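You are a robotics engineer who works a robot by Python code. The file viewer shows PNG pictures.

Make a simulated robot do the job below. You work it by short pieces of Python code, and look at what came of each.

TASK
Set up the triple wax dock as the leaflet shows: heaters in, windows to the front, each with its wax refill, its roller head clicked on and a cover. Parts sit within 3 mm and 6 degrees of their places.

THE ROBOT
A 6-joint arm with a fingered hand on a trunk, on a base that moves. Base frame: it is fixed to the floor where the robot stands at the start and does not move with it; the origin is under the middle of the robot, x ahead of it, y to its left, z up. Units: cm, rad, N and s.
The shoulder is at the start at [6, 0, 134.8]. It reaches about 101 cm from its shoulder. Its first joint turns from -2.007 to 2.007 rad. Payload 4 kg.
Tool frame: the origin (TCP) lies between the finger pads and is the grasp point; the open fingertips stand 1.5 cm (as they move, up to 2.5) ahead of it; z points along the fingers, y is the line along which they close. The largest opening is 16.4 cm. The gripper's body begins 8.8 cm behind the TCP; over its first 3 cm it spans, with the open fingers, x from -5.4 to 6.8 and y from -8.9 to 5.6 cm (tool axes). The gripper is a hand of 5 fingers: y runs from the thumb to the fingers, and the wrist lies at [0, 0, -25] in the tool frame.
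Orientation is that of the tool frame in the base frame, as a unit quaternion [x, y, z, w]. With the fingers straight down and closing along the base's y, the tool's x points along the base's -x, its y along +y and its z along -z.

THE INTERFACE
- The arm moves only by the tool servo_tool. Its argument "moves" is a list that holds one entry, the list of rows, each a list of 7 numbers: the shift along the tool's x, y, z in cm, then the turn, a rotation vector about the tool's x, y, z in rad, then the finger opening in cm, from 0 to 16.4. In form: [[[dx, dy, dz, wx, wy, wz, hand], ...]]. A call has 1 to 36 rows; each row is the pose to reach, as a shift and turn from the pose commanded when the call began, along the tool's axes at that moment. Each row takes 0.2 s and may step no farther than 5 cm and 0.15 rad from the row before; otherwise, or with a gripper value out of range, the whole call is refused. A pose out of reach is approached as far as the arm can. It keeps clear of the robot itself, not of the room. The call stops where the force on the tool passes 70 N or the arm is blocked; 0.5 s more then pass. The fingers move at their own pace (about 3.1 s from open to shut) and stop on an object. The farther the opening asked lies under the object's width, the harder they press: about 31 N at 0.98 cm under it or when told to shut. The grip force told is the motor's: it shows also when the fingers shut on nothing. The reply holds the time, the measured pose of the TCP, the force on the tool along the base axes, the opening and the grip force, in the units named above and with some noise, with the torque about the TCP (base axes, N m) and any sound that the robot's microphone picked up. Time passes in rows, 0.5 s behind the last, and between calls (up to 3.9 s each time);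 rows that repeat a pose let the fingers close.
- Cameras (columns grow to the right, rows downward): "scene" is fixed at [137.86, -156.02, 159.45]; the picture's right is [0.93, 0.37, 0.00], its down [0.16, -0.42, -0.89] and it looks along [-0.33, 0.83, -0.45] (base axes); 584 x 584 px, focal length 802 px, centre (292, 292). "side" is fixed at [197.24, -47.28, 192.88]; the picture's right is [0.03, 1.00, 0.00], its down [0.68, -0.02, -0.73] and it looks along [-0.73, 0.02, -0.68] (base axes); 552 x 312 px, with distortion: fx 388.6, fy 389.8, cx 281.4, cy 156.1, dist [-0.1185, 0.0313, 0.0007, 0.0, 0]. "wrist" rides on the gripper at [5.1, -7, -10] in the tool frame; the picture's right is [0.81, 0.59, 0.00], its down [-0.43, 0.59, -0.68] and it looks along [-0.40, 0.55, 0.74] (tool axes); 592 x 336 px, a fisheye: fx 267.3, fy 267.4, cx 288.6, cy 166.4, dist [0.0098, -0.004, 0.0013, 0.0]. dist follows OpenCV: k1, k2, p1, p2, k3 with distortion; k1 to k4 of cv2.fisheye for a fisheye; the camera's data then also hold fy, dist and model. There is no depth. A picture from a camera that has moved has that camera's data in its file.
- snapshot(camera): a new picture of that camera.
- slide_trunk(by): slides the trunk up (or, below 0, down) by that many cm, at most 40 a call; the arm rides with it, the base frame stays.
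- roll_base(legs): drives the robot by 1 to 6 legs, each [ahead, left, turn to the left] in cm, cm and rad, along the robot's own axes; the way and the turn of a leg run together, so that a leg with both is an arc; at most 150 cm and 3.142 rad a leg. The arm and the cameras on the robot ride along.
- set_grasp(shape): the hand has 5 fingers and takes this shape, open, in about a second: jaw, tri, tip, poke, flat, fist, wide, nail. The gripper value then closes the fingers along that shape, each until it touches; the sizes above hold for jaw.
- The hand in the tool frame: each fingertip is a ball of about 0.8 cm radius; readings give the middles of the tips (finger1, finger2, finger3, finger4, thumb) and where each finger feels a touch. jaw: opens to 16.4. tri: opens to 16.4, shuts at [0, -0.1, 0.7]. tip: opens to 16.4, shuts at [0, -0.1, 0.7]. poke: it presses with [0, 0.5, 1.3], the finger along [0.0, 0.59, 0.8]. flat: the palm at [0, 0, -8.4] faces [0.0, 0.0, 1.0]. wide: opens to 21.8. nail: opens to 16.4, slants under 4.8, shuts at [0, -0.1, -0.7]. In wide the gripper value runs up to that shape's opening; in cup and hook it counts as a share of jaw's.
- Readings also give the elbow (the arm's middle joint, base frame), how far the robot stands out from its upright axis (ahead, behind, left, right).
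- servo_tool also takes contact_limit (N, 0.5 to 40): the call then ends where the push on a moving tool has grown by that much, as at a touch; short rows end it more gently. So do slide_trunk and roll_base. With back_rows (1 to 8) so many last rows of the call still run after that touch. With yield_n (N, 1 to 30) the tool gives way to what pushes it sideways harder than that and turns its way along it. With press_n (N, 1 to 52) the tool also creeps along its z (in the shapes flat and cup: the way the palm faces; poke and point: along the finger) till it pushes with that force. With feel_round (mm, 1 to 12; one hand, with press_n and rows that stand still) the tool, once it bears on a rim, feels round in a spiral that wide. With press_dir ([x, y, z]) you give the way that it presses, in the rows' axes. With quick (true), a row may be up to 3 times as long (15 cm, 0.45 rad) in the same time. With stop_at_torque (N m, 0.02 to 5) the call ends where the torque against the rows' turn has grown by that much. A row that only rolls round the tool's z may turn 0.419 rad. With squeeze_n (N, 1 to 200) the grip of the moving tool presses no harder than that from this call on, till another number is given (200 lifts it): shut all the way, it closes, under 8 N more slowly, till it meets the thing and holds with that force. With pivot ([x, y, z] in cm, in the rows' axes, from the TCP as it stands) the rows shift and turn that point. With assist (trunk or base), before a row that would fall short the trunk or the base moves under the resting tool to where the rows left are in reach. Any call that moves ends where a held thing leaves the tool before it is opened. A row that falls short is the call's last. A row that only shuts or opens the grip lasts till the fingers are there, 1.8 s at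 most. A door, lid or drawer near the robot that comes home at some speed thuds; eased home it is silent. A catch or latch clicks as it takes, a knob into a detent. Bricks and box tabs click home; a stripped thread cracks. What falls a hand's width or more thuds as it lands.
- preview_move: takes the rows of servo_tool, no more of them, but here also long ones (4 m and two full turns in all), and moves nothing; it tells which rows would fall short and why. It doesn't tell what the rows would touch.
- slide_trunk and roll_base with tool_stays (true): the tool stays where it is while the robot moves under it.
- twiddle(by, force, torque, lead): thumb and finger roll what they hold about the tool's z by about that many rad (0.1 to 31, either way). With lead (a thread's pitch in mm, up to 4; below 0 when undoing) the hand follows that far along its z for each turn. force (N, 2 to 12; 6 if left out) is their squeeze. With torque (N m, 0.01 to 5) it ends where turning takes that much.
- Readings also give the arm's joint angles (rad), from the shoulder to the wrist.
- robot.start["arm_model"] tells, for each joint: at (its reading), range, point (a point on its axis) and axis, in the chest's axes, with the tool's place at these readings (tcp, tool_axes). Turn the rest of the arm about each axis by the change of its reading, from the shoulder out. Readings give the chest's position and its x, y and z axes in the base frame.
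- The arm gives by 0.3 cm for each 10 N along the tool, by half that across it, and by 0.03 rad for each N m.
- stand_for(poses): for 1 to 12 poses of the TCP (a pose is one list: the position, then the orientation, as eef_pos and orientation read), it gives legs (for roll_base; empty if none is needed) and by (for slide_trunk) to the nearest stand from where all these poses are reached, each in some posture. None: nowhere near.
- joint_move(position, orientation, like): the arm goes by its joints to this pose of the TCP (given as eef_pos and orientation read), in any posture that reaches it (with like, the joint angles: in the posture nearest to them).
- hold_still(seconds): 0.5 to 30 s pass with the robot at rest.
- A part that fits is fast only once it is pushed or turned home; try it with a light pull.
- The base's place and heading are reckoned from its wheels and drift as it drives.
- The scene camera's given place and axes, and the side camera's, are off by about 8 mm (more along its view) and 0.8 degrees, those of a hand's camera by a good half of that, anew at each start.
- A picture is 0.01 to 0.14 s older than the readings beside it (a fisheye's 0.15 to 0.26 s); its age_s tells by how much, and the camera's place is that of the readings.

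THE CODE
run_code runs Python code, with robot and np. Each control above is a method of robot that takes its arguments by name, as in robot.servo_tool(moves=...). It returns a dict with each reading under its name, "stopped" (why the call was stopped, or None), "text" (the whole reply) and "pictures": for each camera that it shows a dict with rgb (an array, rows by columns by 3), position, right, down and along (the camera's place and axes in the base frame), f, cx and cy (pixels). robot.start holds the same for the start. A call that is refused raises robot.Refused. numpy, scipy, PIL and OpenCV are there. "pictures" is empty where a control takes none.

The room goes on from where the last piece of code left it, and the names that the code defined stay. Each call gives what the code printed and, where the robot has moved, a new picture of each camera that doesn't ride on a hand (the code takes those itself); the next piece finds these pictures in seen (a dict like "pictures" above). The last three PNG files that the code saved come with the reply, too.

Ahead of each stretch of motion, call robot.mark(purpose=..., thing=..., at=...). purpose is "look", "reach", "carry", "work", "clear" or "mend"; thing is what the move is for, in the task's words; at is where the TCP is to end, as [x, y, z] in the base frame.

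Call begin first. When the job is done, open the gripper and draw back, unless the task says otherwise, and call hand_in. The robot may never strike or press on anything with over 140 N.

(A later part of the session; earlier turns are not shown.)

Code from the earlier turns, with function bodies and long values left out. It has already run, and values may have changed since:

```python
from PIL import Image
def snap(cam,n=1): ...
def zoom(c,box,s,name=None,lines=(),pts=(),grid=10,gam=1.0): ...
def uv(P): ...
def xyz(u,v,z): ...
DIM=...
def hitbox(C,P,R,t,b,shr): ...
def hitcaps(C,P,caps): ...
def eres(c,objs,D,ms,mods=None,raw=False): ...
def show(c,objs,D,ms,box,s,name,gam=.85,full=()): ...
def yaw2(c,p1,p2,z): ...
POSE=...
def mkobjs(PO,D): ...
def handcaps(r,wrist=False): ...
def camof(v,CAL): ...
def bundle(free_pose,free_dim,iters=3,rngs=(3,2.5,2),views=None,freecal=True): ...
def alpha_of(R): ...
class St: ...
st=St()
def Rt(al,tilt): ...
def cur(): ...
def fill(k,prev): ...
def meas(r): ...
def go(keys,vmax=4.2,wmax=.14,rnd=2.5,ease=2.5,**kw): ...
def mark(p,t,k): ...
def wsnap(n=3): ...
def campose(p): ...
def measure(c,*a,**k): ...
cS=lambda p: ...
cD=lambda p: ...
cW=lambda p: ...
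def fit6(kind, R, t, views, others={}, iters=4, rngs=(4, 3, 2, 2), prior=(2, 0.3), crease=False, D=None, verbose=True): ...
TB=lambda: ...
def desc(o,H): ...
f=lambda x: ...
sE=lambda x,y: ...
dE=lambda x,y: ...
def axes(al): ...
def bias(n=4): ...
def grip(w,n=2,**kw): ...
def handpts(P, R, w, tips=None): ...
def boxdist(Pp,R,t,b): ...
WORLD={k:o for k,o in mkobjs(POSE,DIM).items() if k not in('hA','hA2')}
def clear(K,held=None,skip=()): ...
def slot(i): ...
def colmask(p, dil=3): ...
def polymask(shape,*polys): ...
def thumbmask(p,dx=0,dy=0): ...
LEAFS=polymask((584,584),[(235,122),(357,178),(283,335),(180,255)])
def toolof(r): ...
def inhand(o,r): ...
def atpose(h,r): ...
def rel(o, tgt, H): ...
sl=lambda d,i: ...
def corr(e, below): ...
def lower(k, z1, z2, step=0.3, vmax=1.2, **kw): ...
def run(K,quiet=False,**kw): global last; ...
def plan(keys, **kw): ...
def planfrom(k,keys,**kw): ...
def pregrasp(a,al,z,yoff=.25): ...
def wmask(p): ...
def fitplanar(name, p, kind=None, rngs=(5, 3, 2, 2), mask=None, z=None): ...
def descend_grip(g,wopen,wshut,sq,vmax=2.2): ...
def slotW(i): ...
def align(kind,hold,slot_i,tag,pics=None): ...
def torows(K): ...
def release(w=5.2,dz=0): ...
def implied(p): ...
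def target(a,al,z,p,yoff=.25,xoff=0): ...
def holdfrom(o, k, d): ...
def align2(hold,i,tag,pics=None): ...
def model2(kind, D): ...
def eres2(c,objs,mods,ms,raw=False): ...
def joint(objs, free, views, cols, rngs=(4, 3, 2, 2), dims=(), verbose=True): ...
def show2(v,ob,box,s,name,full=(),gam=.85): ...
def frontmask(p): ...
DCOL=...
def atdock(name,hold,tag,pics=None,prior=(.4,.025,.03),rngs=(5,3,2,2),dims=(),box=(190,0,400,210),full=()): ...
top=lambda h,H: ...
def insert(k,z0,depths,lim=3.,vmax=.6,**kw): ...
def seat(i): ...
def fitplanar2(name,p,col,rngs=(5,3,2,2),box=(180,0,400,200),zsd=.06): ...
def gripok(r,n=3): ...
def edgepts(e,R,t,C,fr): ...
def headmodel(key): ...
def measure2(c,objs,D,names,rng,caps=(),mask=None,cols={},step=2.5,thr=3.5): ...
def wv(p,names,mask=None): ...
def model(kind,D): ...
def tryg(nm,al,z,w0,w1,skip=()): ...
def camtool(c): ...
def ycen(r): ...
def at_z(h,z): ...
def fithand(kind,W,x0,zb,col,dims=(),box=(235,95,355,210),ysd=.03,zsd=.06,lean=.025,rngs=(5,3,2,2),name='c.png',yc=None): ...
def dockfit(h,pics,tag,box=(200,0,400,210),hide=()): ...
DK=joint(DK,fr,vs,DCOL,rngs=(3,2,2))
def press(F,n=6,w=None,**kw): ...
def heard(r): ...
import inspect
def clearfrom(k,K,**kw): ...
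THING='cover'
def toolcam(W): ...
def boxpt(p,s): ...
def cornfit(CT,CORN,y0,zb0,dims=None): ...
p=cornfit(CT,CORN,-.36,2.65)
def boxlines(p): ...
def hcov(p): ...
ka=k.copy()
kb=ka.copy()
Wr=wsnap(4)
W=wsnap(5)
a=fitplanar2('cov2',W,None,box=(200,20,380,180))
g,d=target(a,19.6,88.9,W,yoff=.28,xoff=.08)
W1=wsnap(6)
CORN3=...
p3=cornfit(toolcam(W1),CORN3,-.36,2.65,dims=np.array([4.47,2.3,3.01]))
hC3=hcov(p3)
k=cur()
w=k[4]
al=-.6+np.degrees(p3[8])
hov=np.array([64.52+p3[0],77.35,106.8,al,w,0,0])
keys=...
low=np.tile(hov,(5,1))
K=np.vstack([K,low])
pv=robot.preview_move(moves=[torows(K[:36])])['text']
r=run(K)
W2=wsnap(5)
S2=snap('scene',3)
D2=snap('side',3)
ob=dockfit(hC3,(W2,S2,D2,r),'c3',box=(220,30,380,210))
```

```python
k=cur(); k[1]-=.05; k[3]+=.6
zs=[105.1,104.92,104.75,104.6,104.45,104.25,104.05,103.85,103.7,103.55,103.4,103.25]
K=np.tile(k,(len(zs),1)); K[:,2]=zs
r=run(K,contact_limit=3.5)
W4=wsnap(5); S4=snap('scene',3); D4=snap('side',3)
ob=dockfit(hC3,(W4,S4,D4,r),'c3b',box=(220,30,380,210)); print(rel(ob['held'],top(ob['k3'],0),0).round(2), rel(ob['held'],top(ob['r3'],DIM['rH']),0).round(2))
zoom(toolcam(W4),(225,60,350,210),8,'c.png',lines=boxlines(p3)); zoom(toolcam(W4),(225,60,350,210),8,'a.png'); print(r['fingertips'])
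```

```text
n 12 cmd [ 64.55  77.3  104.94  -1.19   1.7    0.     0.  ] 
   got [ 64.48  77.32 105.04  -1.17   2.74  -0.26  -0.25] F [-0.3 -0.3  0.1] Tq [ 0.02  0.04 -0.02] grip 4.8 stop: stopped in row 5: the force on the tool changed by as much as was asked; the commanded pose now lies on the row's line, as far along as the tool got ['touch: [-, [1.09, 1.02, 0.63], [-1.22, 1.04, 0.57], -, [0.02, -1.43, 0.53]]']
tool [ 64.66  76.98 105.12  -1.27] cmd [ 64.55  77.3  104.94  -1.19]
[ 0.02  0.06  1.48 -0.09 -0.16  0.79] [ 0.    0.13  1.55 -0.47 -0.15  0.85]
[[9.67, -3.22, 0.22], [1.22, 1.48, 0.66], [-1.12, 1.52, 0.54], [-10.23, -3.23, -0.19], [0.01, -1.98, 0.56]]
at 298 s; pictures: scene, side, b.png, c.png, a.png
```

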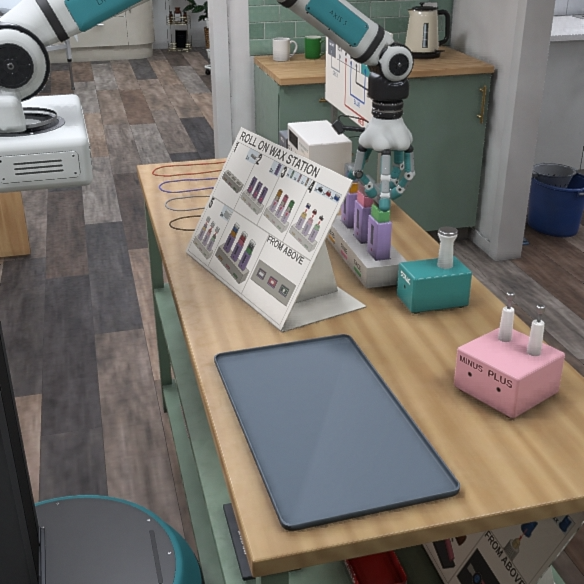

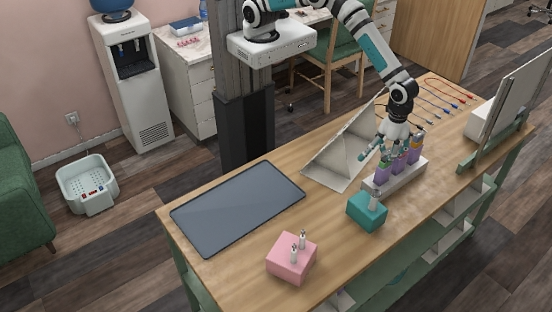

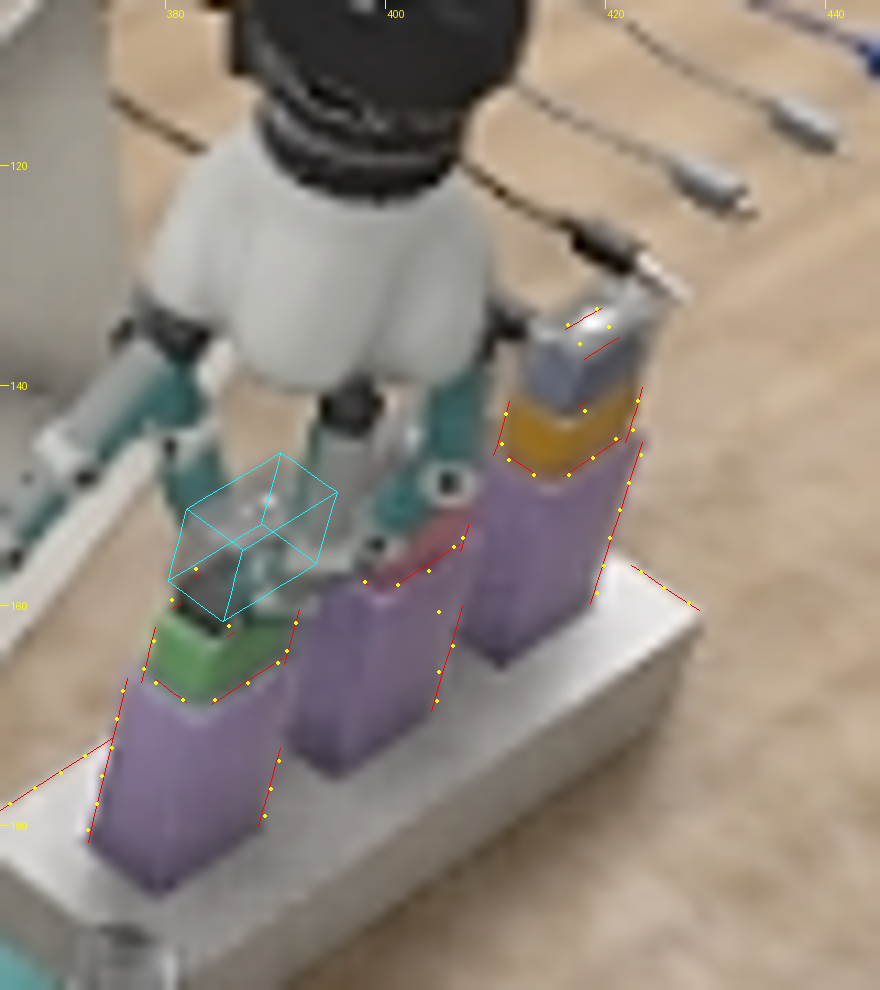

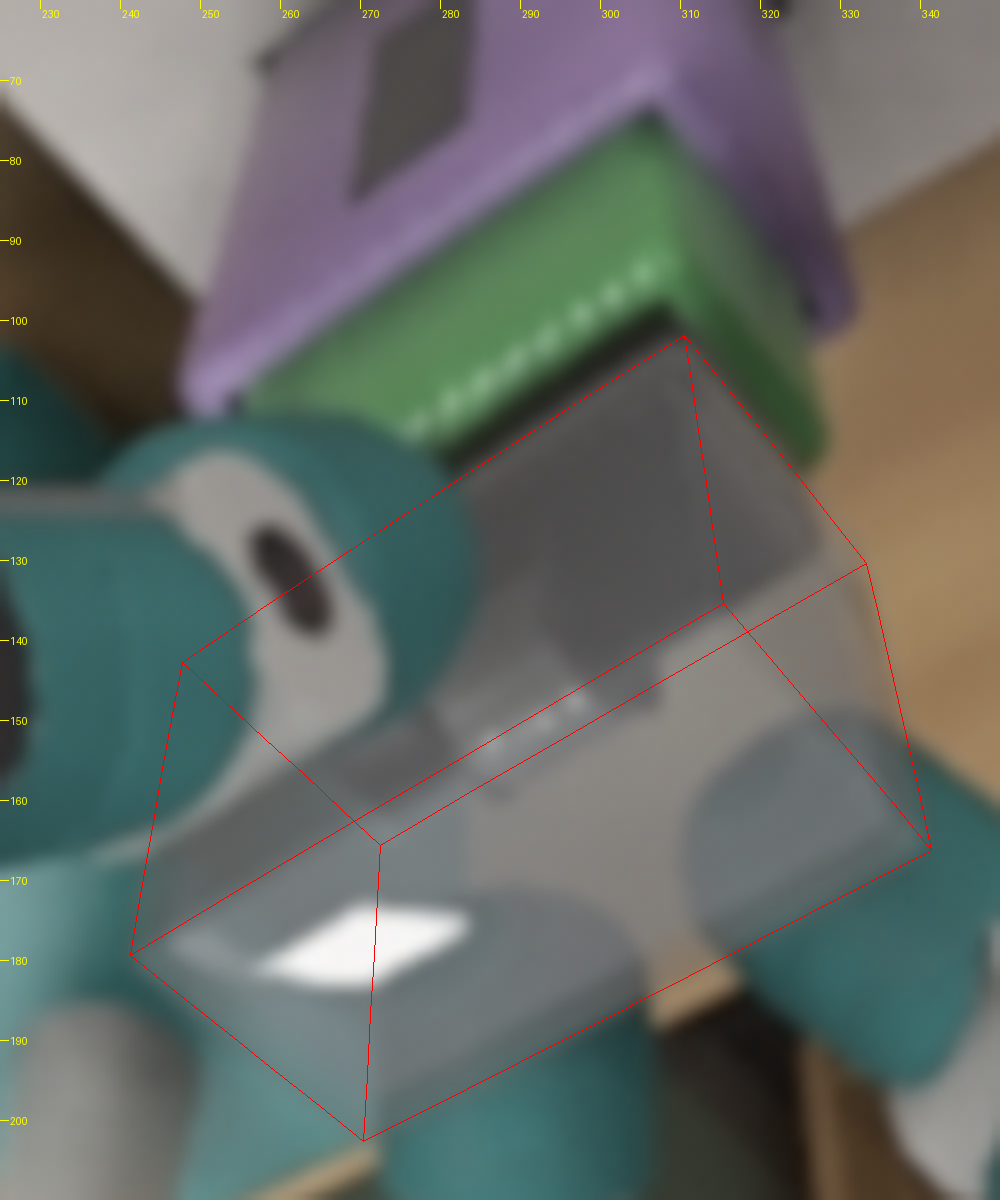

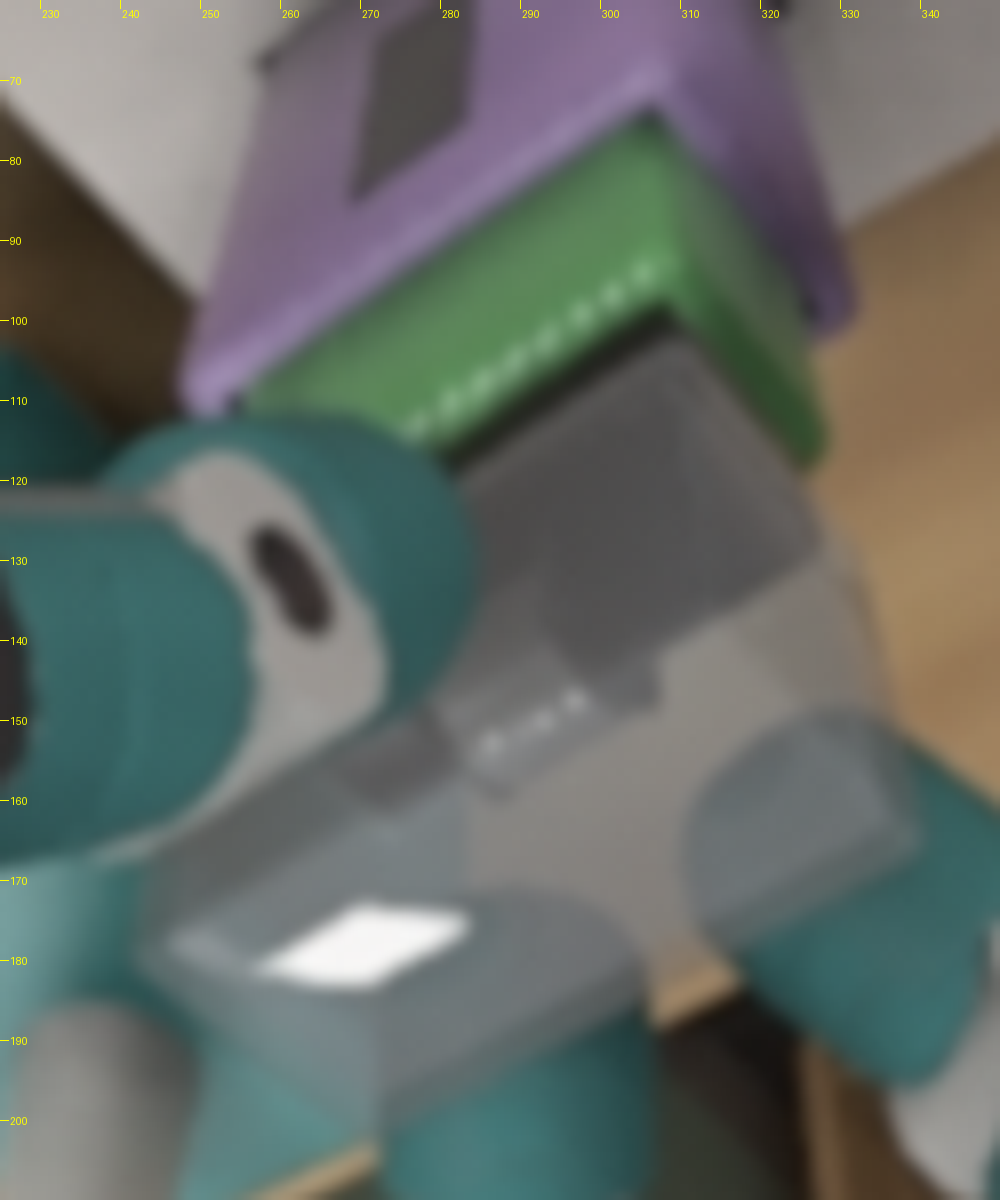

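```python
k=cur(); k[0]+=.02
zs=[104.85,104.72,104.6,104.45,104.25,104.05,103.85,103.7,103.55,103.4,103.25]
K=np.tile(k,(len(zs),1)); K[:,2]=zs
r=run(K,contact_limit=5)
W4=wsnap(5); S4=snap('scene',3); D4=snap('side',3)
ob=dockfit(hC3,(W4,S4,D4,r),'c3c',box=(220,30,380,210)); print(rel(ob['held'],top(ob['k3'],0),0).round(2), rel(ob['held'],top(ob['r3'],DIM['rH']),0).round(2))
zoom(toolcam(W4),(225,60,350,210),8,'c.png',lines=boxlines(p3)); zoom(toolcam(W4),(225,60,350,210),8,'a.png'); print(r['fingertips'])
```

```text
n 11 cmd [ 64.57  77.3  103.25  -1.19   1.7    0.     0.  ] 
   got [ 64.53  77.36 103.8   -1.17   2.54  -0.15  -0.2 ] F [-0.7 -0.4  4.5] Tq [-0.03  0.01  0.  ] grip 4.9 stop: None ['touch: [-, [1.11, 1.05, 0.61], [-1.23, 1.09, 0.61], -, [-0.07, -1.43, 0.52]]']
tool [ 64.64  77.02 103.72  -1.3 ] cmd [ 64.57  77.3  103.25  -1.19]
[ 0.02 -0.   -0.   -0.2  -0.23  0.25] [-0.02  0.04  0.1  -0.08 -0.24  0.11]
[[9.67, -3.22, 0.22], [1.22, 1.48, 0.66], [-1.08, 1.5, 0.72], [-10.23, -3.23, -0.19], [-0.05, -2.05, 0.54]]
at 300 s; pictures: scene, side, b.png, c.png, a.png
```

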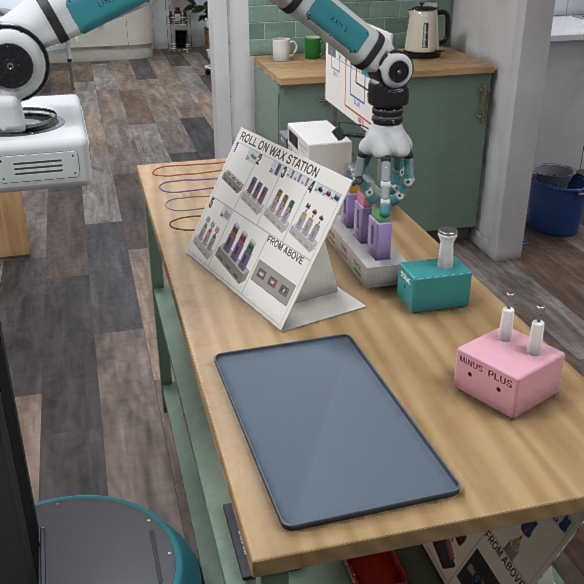

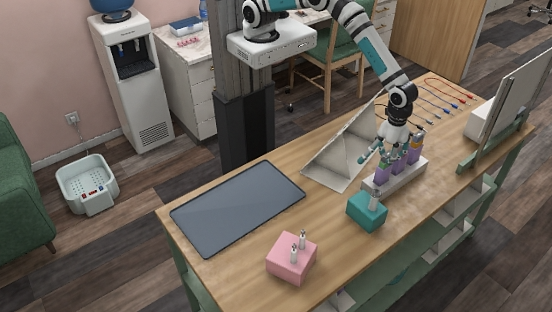

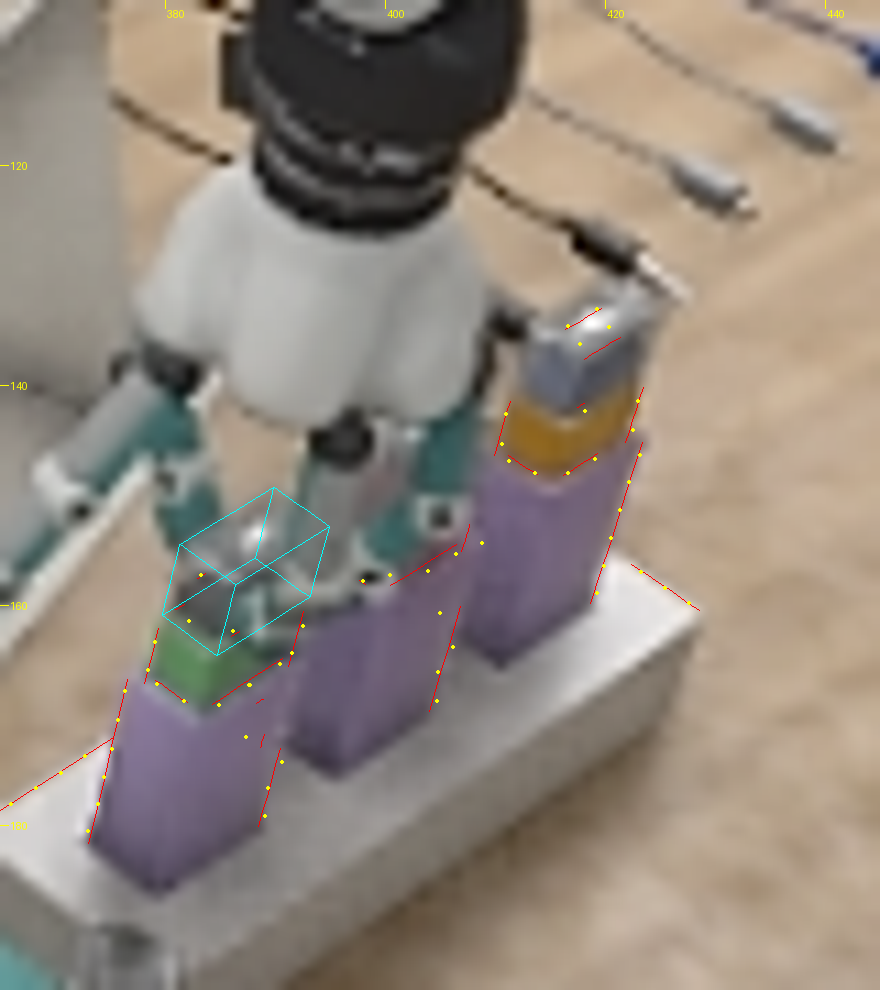

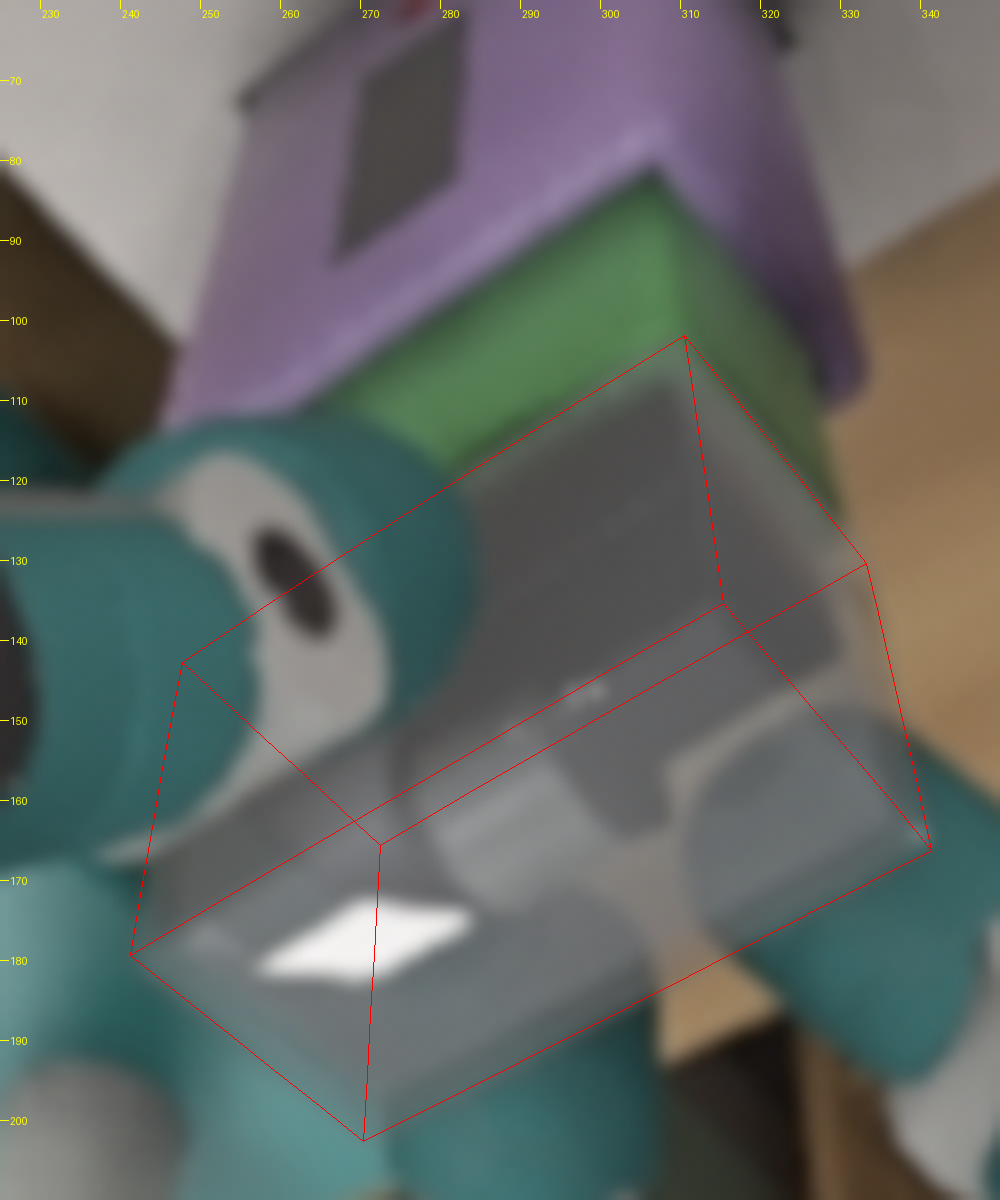

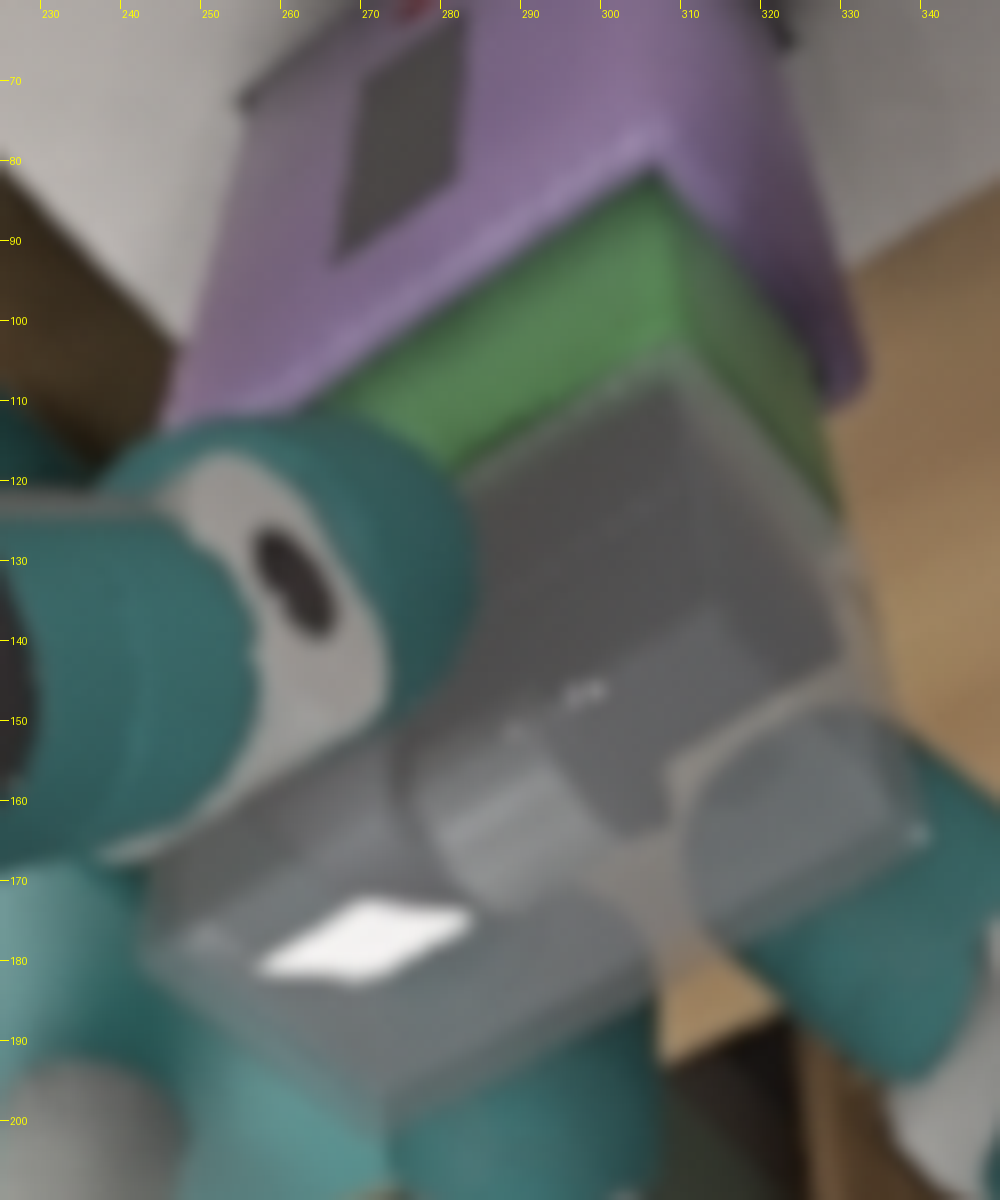

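```python
def stackrep(ob):
    Rd,td=ob['dock'][1],ob['dock'][2]
    for n in ['h1','h2','h3','r1','r2','r3','held']:
        if n not in ob: continue
        o=ob[n]; H={'h':DIM['hH'],'r':DIM['rH']}.get(n[0],0) if n!='held' else 0
        b=uv(o[2]-td); t=uv(o[2]+o[1][:,2]*H-td); i=round(b[0]/DIM['pitch'])
        Rl=TB().T@o[1]; yaw=(np.degrees(np.arctan2(Rl[1,0],Rl[0,0]))+90)%180-90
        print(n,'bottom',(b-[i*DIM['pitch'],0,0]).round(2),'top',(t-[i*DIM['pitch'],0,0]).round(2),'yaw',round(yaw,1))
print(uv(ob['dock'][2])); stackrep(DK); print(); stackrep(ob)
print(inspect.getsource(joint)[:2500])
```

```text
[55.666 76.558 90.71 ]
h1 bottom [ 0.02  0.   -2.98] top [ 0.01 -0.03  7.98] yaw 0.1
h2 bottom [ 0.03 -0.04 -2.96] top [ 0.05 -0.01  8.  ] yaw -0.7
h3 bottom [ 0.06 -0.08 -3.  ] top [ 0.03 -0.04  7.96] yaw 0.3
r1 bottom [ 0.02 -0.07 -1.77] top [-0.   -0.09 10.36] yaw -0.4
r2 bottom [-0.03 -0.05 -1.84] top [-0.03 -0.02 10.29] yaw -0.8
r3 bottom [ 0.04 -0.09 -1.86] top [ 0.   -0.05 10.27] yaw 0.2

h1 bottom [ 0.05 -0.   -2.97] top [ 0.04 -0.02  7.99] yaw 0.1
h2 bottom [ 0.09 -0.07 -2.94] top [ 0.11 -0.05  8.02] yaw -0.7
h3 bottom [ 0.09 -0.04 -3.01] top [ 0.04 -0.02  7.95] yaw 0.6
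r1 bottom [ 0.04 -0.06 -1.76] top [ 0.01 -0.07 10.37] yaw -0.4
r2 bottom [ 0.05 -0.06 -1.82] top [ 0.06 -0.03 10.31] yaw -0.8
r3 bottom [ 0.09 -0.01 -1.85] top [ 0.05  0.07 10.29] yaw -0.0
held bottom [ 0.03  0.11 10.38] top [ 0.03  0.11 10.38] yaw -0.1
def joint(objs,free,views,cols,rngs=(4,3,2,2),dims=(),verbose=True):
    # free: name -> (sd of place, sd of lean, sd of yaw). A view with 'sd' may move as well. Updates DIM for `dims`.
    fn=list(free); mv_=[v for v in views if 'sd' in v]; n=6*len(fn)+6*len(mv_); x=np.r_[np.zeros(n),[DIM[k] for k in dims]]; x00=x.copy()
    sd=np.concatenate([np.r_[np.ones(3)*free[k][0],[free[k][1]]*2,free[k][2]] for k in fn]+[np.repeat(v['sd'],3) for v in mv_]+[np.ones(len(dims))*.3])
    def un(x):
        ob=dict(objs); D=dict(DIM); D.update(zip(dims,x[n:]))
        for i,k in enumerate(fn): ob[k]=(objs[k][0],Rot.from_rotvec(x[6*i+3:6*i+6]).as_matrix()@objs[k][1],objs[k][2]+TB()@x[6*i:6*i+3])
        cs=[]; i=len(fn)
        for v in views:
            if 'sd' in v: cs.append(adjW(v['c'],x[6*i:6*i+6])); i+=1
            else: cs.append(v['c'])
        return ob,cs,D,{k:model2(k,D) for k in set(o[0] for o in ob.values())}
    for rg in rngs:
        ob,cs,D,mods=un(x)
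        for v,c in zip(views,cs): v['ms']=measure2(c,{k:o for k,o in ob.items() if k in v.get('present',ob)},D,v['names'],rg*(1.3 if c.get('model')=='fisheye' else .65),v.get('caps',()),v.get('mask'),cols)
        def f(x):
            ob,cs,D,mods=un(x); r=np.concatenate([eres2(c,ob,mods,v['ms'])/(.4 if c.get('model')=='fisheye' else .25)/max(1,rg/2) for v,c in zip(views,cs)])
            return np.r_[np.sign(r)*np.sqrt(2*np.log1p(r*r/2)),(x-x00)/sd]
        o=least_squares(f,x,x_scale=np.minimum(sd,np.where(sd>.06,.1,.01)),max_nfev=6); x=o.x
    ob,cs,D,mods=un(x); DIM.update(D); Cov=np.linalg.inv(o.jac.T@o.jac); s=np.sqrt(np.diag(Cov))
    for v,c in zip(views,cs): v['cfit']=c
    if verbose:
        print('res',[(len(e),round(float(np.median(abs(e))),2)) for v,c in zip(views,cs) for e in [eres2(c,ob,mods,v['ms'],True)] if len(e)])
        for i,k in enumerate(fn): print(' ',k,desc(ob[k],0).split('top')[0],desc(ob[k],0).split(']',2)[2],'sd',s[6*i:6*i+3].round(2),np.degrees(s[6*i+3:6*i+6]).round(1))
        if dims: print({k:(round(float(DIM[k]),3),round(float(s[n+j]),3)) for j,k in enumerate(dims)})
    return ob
at 300 s; pictures: none, as the robot has not moved
```

```python
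k=cur(); mark('work',THING,(k[0],k[1],103.6))
r=press(10,4,squeeze_n=7)
F=r['force'][2]
k=cur(); st.P=xyz(k[0],k[1],k[2]-.25); k=cur(); ka=k.copy(); ka[2]+=.055*F; kb=ka.copy(); kb[4]=4.2
mark('clear',THING,(k[0],k[1],112))
r=run([ka,ka,kb],squeeze_n=5); print(r['fingertips'],r.get('touch'))
Wr=wsnap(5); zoom(toolcam(Wr),(225,60,350,210),7,'c.png')
for Dd in (WORLD,DK):
    o=top(Dd['r3'],DIM['rH']); Dd['c3']=('cover',o[1],o[2])
k=cur(); end=np.array([58,73.5,122,0,6,0,0])
K=plan([[k[0],k[1],110.5,k[3],4.2,0,0],[62,76.3,117.5,0,5.5,0,0],end]); print(len(K)); clear(K,skip=('c3','k3','r3'))
print(robot.preview_move(moves=[torows(K)])['text'].split('\n')[0])
```

```text
n 4 cmd [ 64.57  77.3  103.4   -1.19   1.7    0.     0.  ] 
   got [ 64.5   77.13 103.75  -1.17   2.6   -0.15  -0.2 ] F [-0.7 -1.8  8.5] Tq [-0.03  0.03  0.02] grip 6.6 stop: None ['mean force: [-0.59, 0.04, 7.46]', 'touch: [-, [1.06, 1.04, 0.52], [-1.18, 1.05, 0.79], -, [-0.02, -1.36, 0.59]]']
['force: [-1.9, -0.5, 8.5]', 'mean force: [-0.59, 0.04, 7.46]', 'width: 2.6', 'finger_force: 6.6', 'fingertips: [[9.99, -3.13, -0.02], [1.11, 1.54, 0.5], [-1.11, 1.46, 0.66], [-9.59, -3.09, 0.38], [-0.05, -2.05, 0.54]]', 'touch: [-, [1.06, 1.04, 0.52], [-1.18, 1.05, 0.79], -, [-0.02, -1.36, 0.59]]']
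n 3 cmd [ 64.57  77.3  103.61  -1.19   4.2    0.     0.  ] 
   got [ 64.61  77.25 103.59  -1.17   4.23  -0.26  -0.25] F [-0.3 -0.1 -1.3] Tq [-0.01 -0.01  0.04] grip 0.1 stop: None ['mean force: [-0.38, 0.07, 0.69]']
[[11.11, -3.69, -0.94], [1.71, 2.31, 0.72], [-1.67, 2.33, 0.76], [-10.86, -3.43, -0.61], [-0.01, -2.9, 0.63]] None
8
clearance {('hand', 'h3'): (3.3, [65.0, 77.0, 104.0]), ('hand', 'r2'): (2.8, [65.0, 77.0, 104.0]), ('hand', 'r2+'): (2.5, [65.0, 77.0, 104.0]), ('hand', 'k2'): (1.9, [65.0, 77.0, 104.0]), ('hand', 'k2+'): (1.5, [65.0, 77.0, 104.0]), ('hand', 'c2'): (0.8, [65.0, 77.0, 104.0])}
every row is in reach
at 303 s; pictures: scene, side, c.png
```

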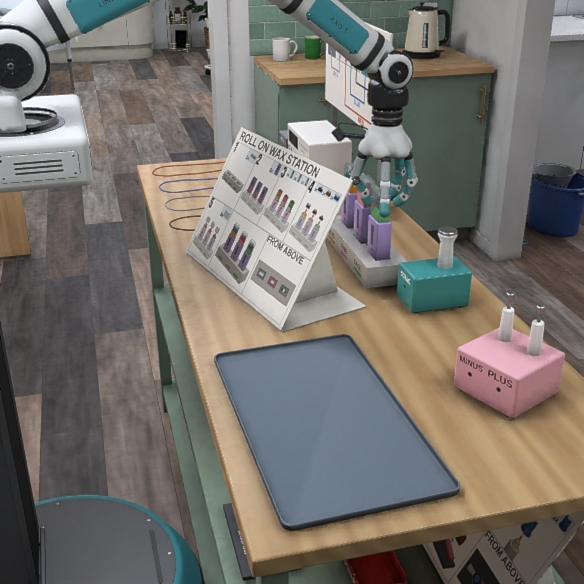

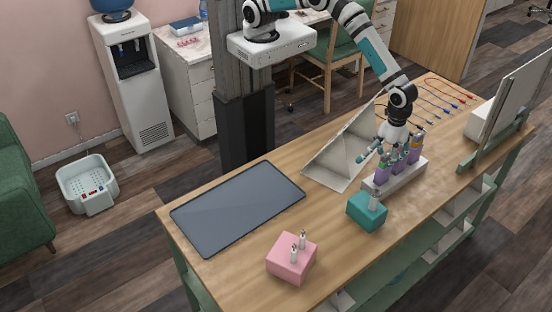

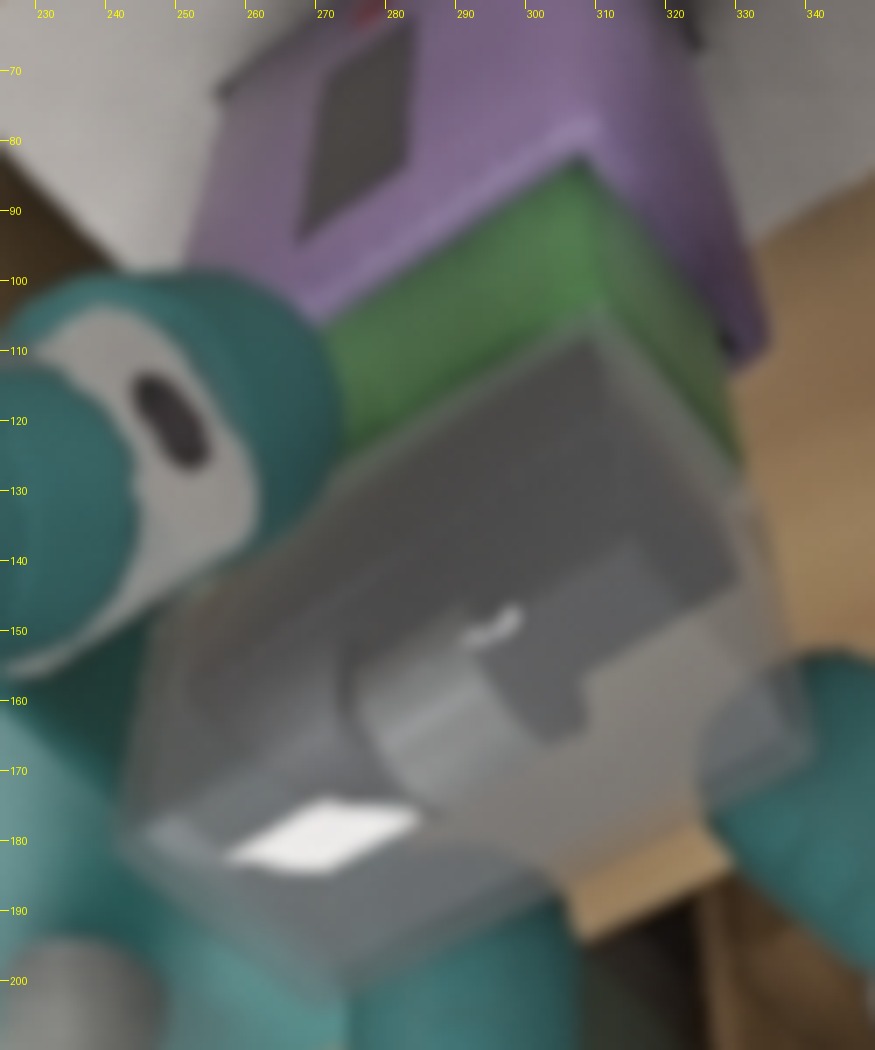

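```python
k=cur(); end=np.array([60,77.3,121,0,6,0,0])
K=plan([[k[0],k[1],110.5,k[3],4.2,0,0],end]); clear(K,skip=('c3','k3','r3'))
mark('clear',THING,end)
r=run(K); print(heard(r))
W=wsnap(6); S=snap('scene',8); D=snap('side',8)
zoom(cS(S),(320,145,420,295),8,'a.png'); zoom(cD(D),(360,115,440,200),12,'b.png'); zoom(cW(W),(200,0,420,150),6,'c.png')
```

```text
clearance {('hand', 'h3'): (3.3, [65.0, 77.0, 104.0]), ('hand', 'r2'): (2.8, [65.0, 77.0, 104.0]), ('hand', 'r2+'): (2.5, [65.0, 77.0, 104.0]), ('hand', 'k2'): (1.9, [65.0, 77.0, 104.0]), ('hand', 'k2+'): (1.5, [65.0, 77.0, 104.0]), ('hand', 'c2'): (0.8, [65.0, 77.0, 104.0])}
n 7 cmd [ 60.   77.3 121.    0.    6.    0.    0. ] 
   got [ 59.85  77.17 120.98   0.06   6.1    0.     0.  ] F [ 0.2 -0.7  0.1] Tq [ 0.01  0.   -0.02] grip 0.0 stop: None []
[]
at 305 s; pictures: scene, side, a.png, b.png, c.png
```

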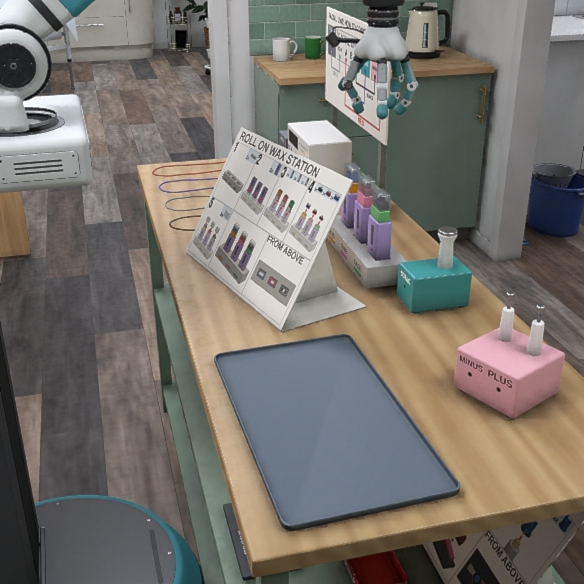

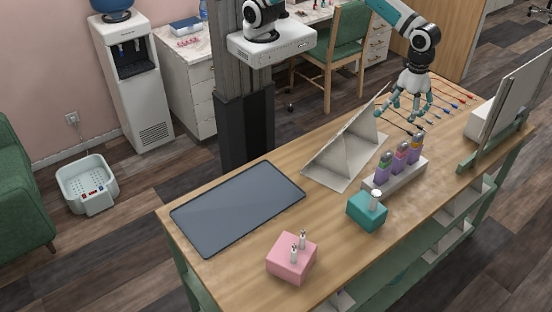

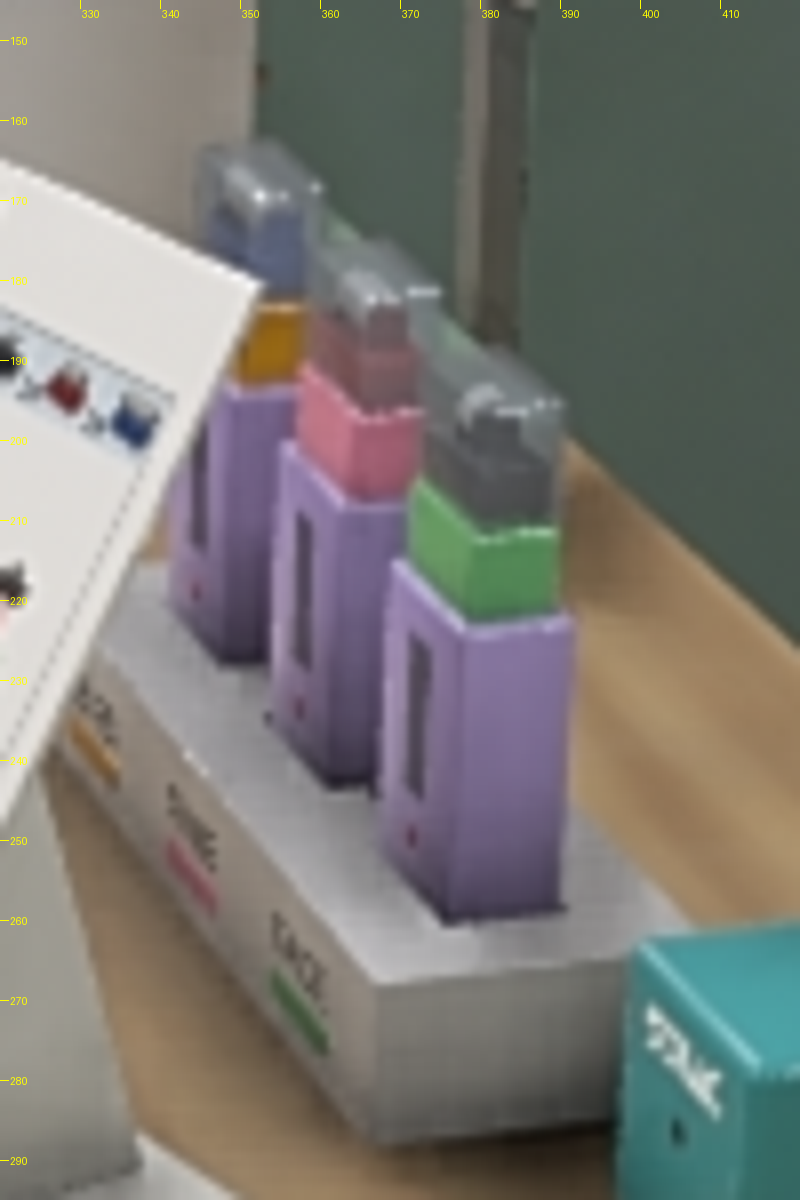

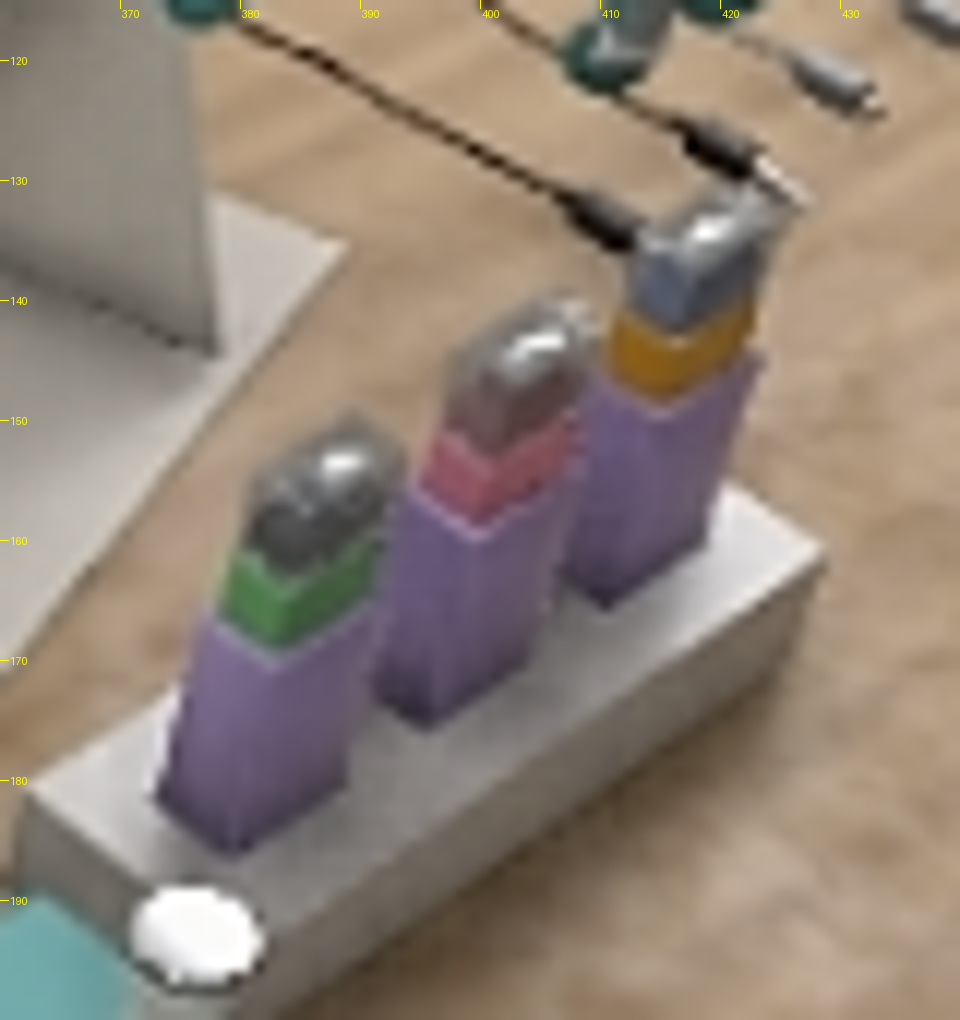

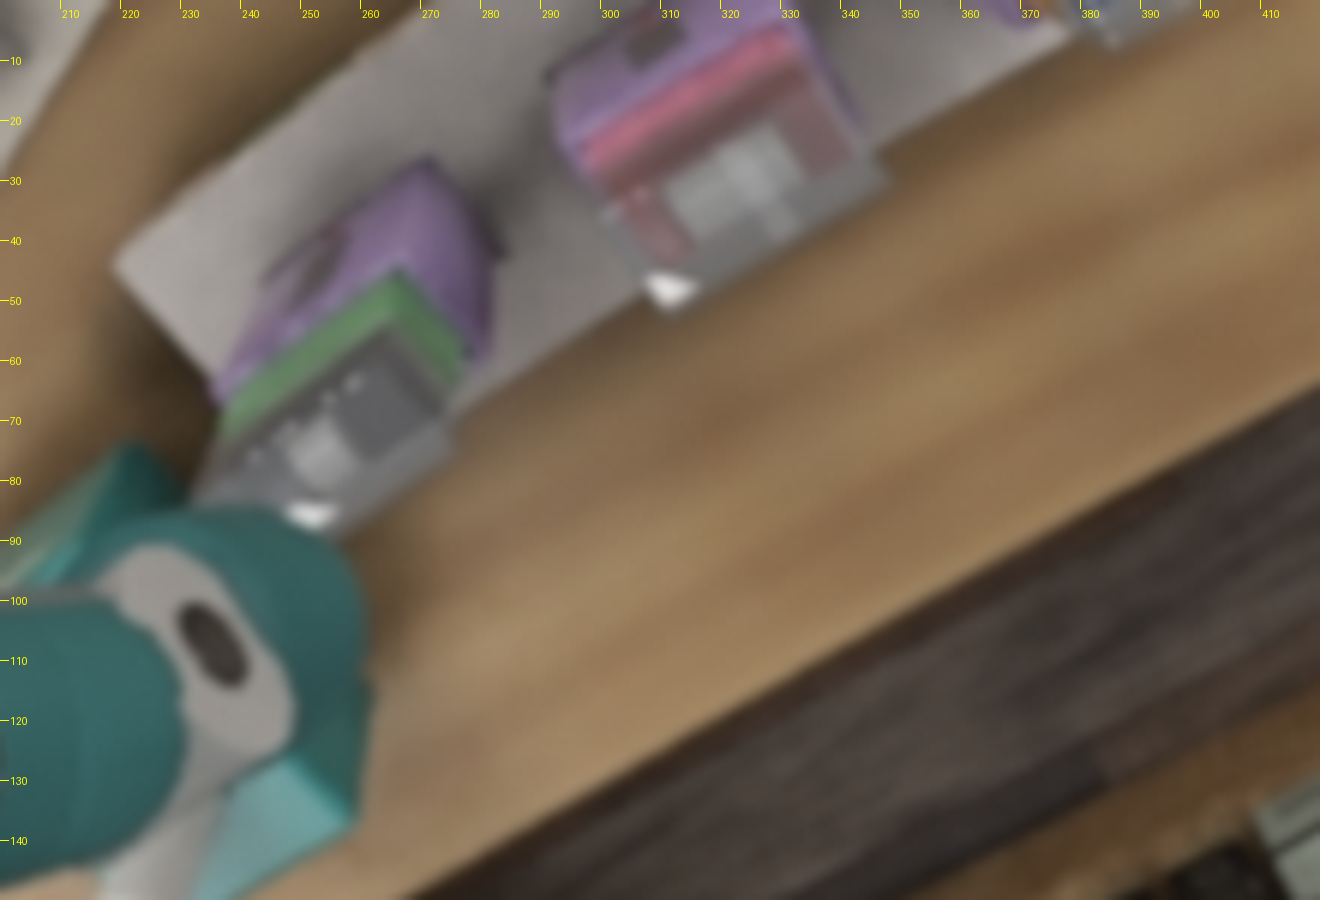

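```python
names=['dock','h1','h2','h3','r1','r2','r3']
ob=dict(DK); vs=[dict(c=cS(S),names=names,mask=LEAFS),dict(c=cD(D),names=names)]
fr={k:(np.array([.15,.15,.15]),.01,.03) for k in names if k!='dock'}; fr['dock']=(.1,.001,.004)
ob=joint(ob,fr,vs,DCOL,rngs=(4,3,2),verbose=False); print(uv(ob['dock'][2]).round(2)); stackrep(ob)
def cl(o):
    L,Wd,H=4.47,2.3,3.01; P=lambda a,b,z:o[2]+o[1]@np.array([a*L/2,b*Wd/2,z*H])
    return [[P(1,1,z),P(1,-1,z),P(-1,-1,z),P(-1,1,z),P(1,1,z)] for z in(0,1)]+[[P(a,b,0),P(a,b,1)] for a in(-1,1) for b in(-1,1)]
lines=sum([cl(top(ob[n],DIM['rH'])) for n in('r1','r2','r3')],[])
zoom(cS(S),(335,155,400,230),14,'a.png',lines=lines)
s0=robot.start['pictures']
def pair(a,b,name,s):
    a=a.astype(float); b=b.astype(float); b*=a.mean((0,1))/b.mean((0,1)); d=np.clip(np.abs(a-b).max(2)*3,0,255)
    im=np.hstack([a,np.repeat(d[...,None],3,2)]).astype(np.uint8); Image.fromarray(im).resize((int(im.shape[1]*s),int(im.shape[0]*s))).save(name)
pair(s0['scene']['rgb'],S['rgb'],'b.png',1.3); pair(s0['side']['rgb'],D['rgb'],'c.png',1.4)
```

```text
[55.7  76.55 90.71]
h1 bottom [ 0.02  0.02 -2.93] top [0.02 0.02 8.03] yaw 0.1
h2 bottom [-0.08 -0.01 -3.01] top [-0.07  0.06  7.95] yaw 0.5
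h3 bottom [ 0.09 -0.04 -2.99] top [ 0.04 -0.02  7.97] yaw 0.2
r1 bottom [-0.07 -0.09 -1.77] top [-0.14 -0.14 10.37] yaw -1.4
r2 bottom [-0.14 -0.14 -1.8 ] top [-0.17  0.   10.33] yaw -2.5
r3 bottom [ 0.12 -0.1  -2.06] top [ 0.09 -0.07 10.07] yaw 0.6
at 305 s; pictures: a.png, b.png, c.png
```

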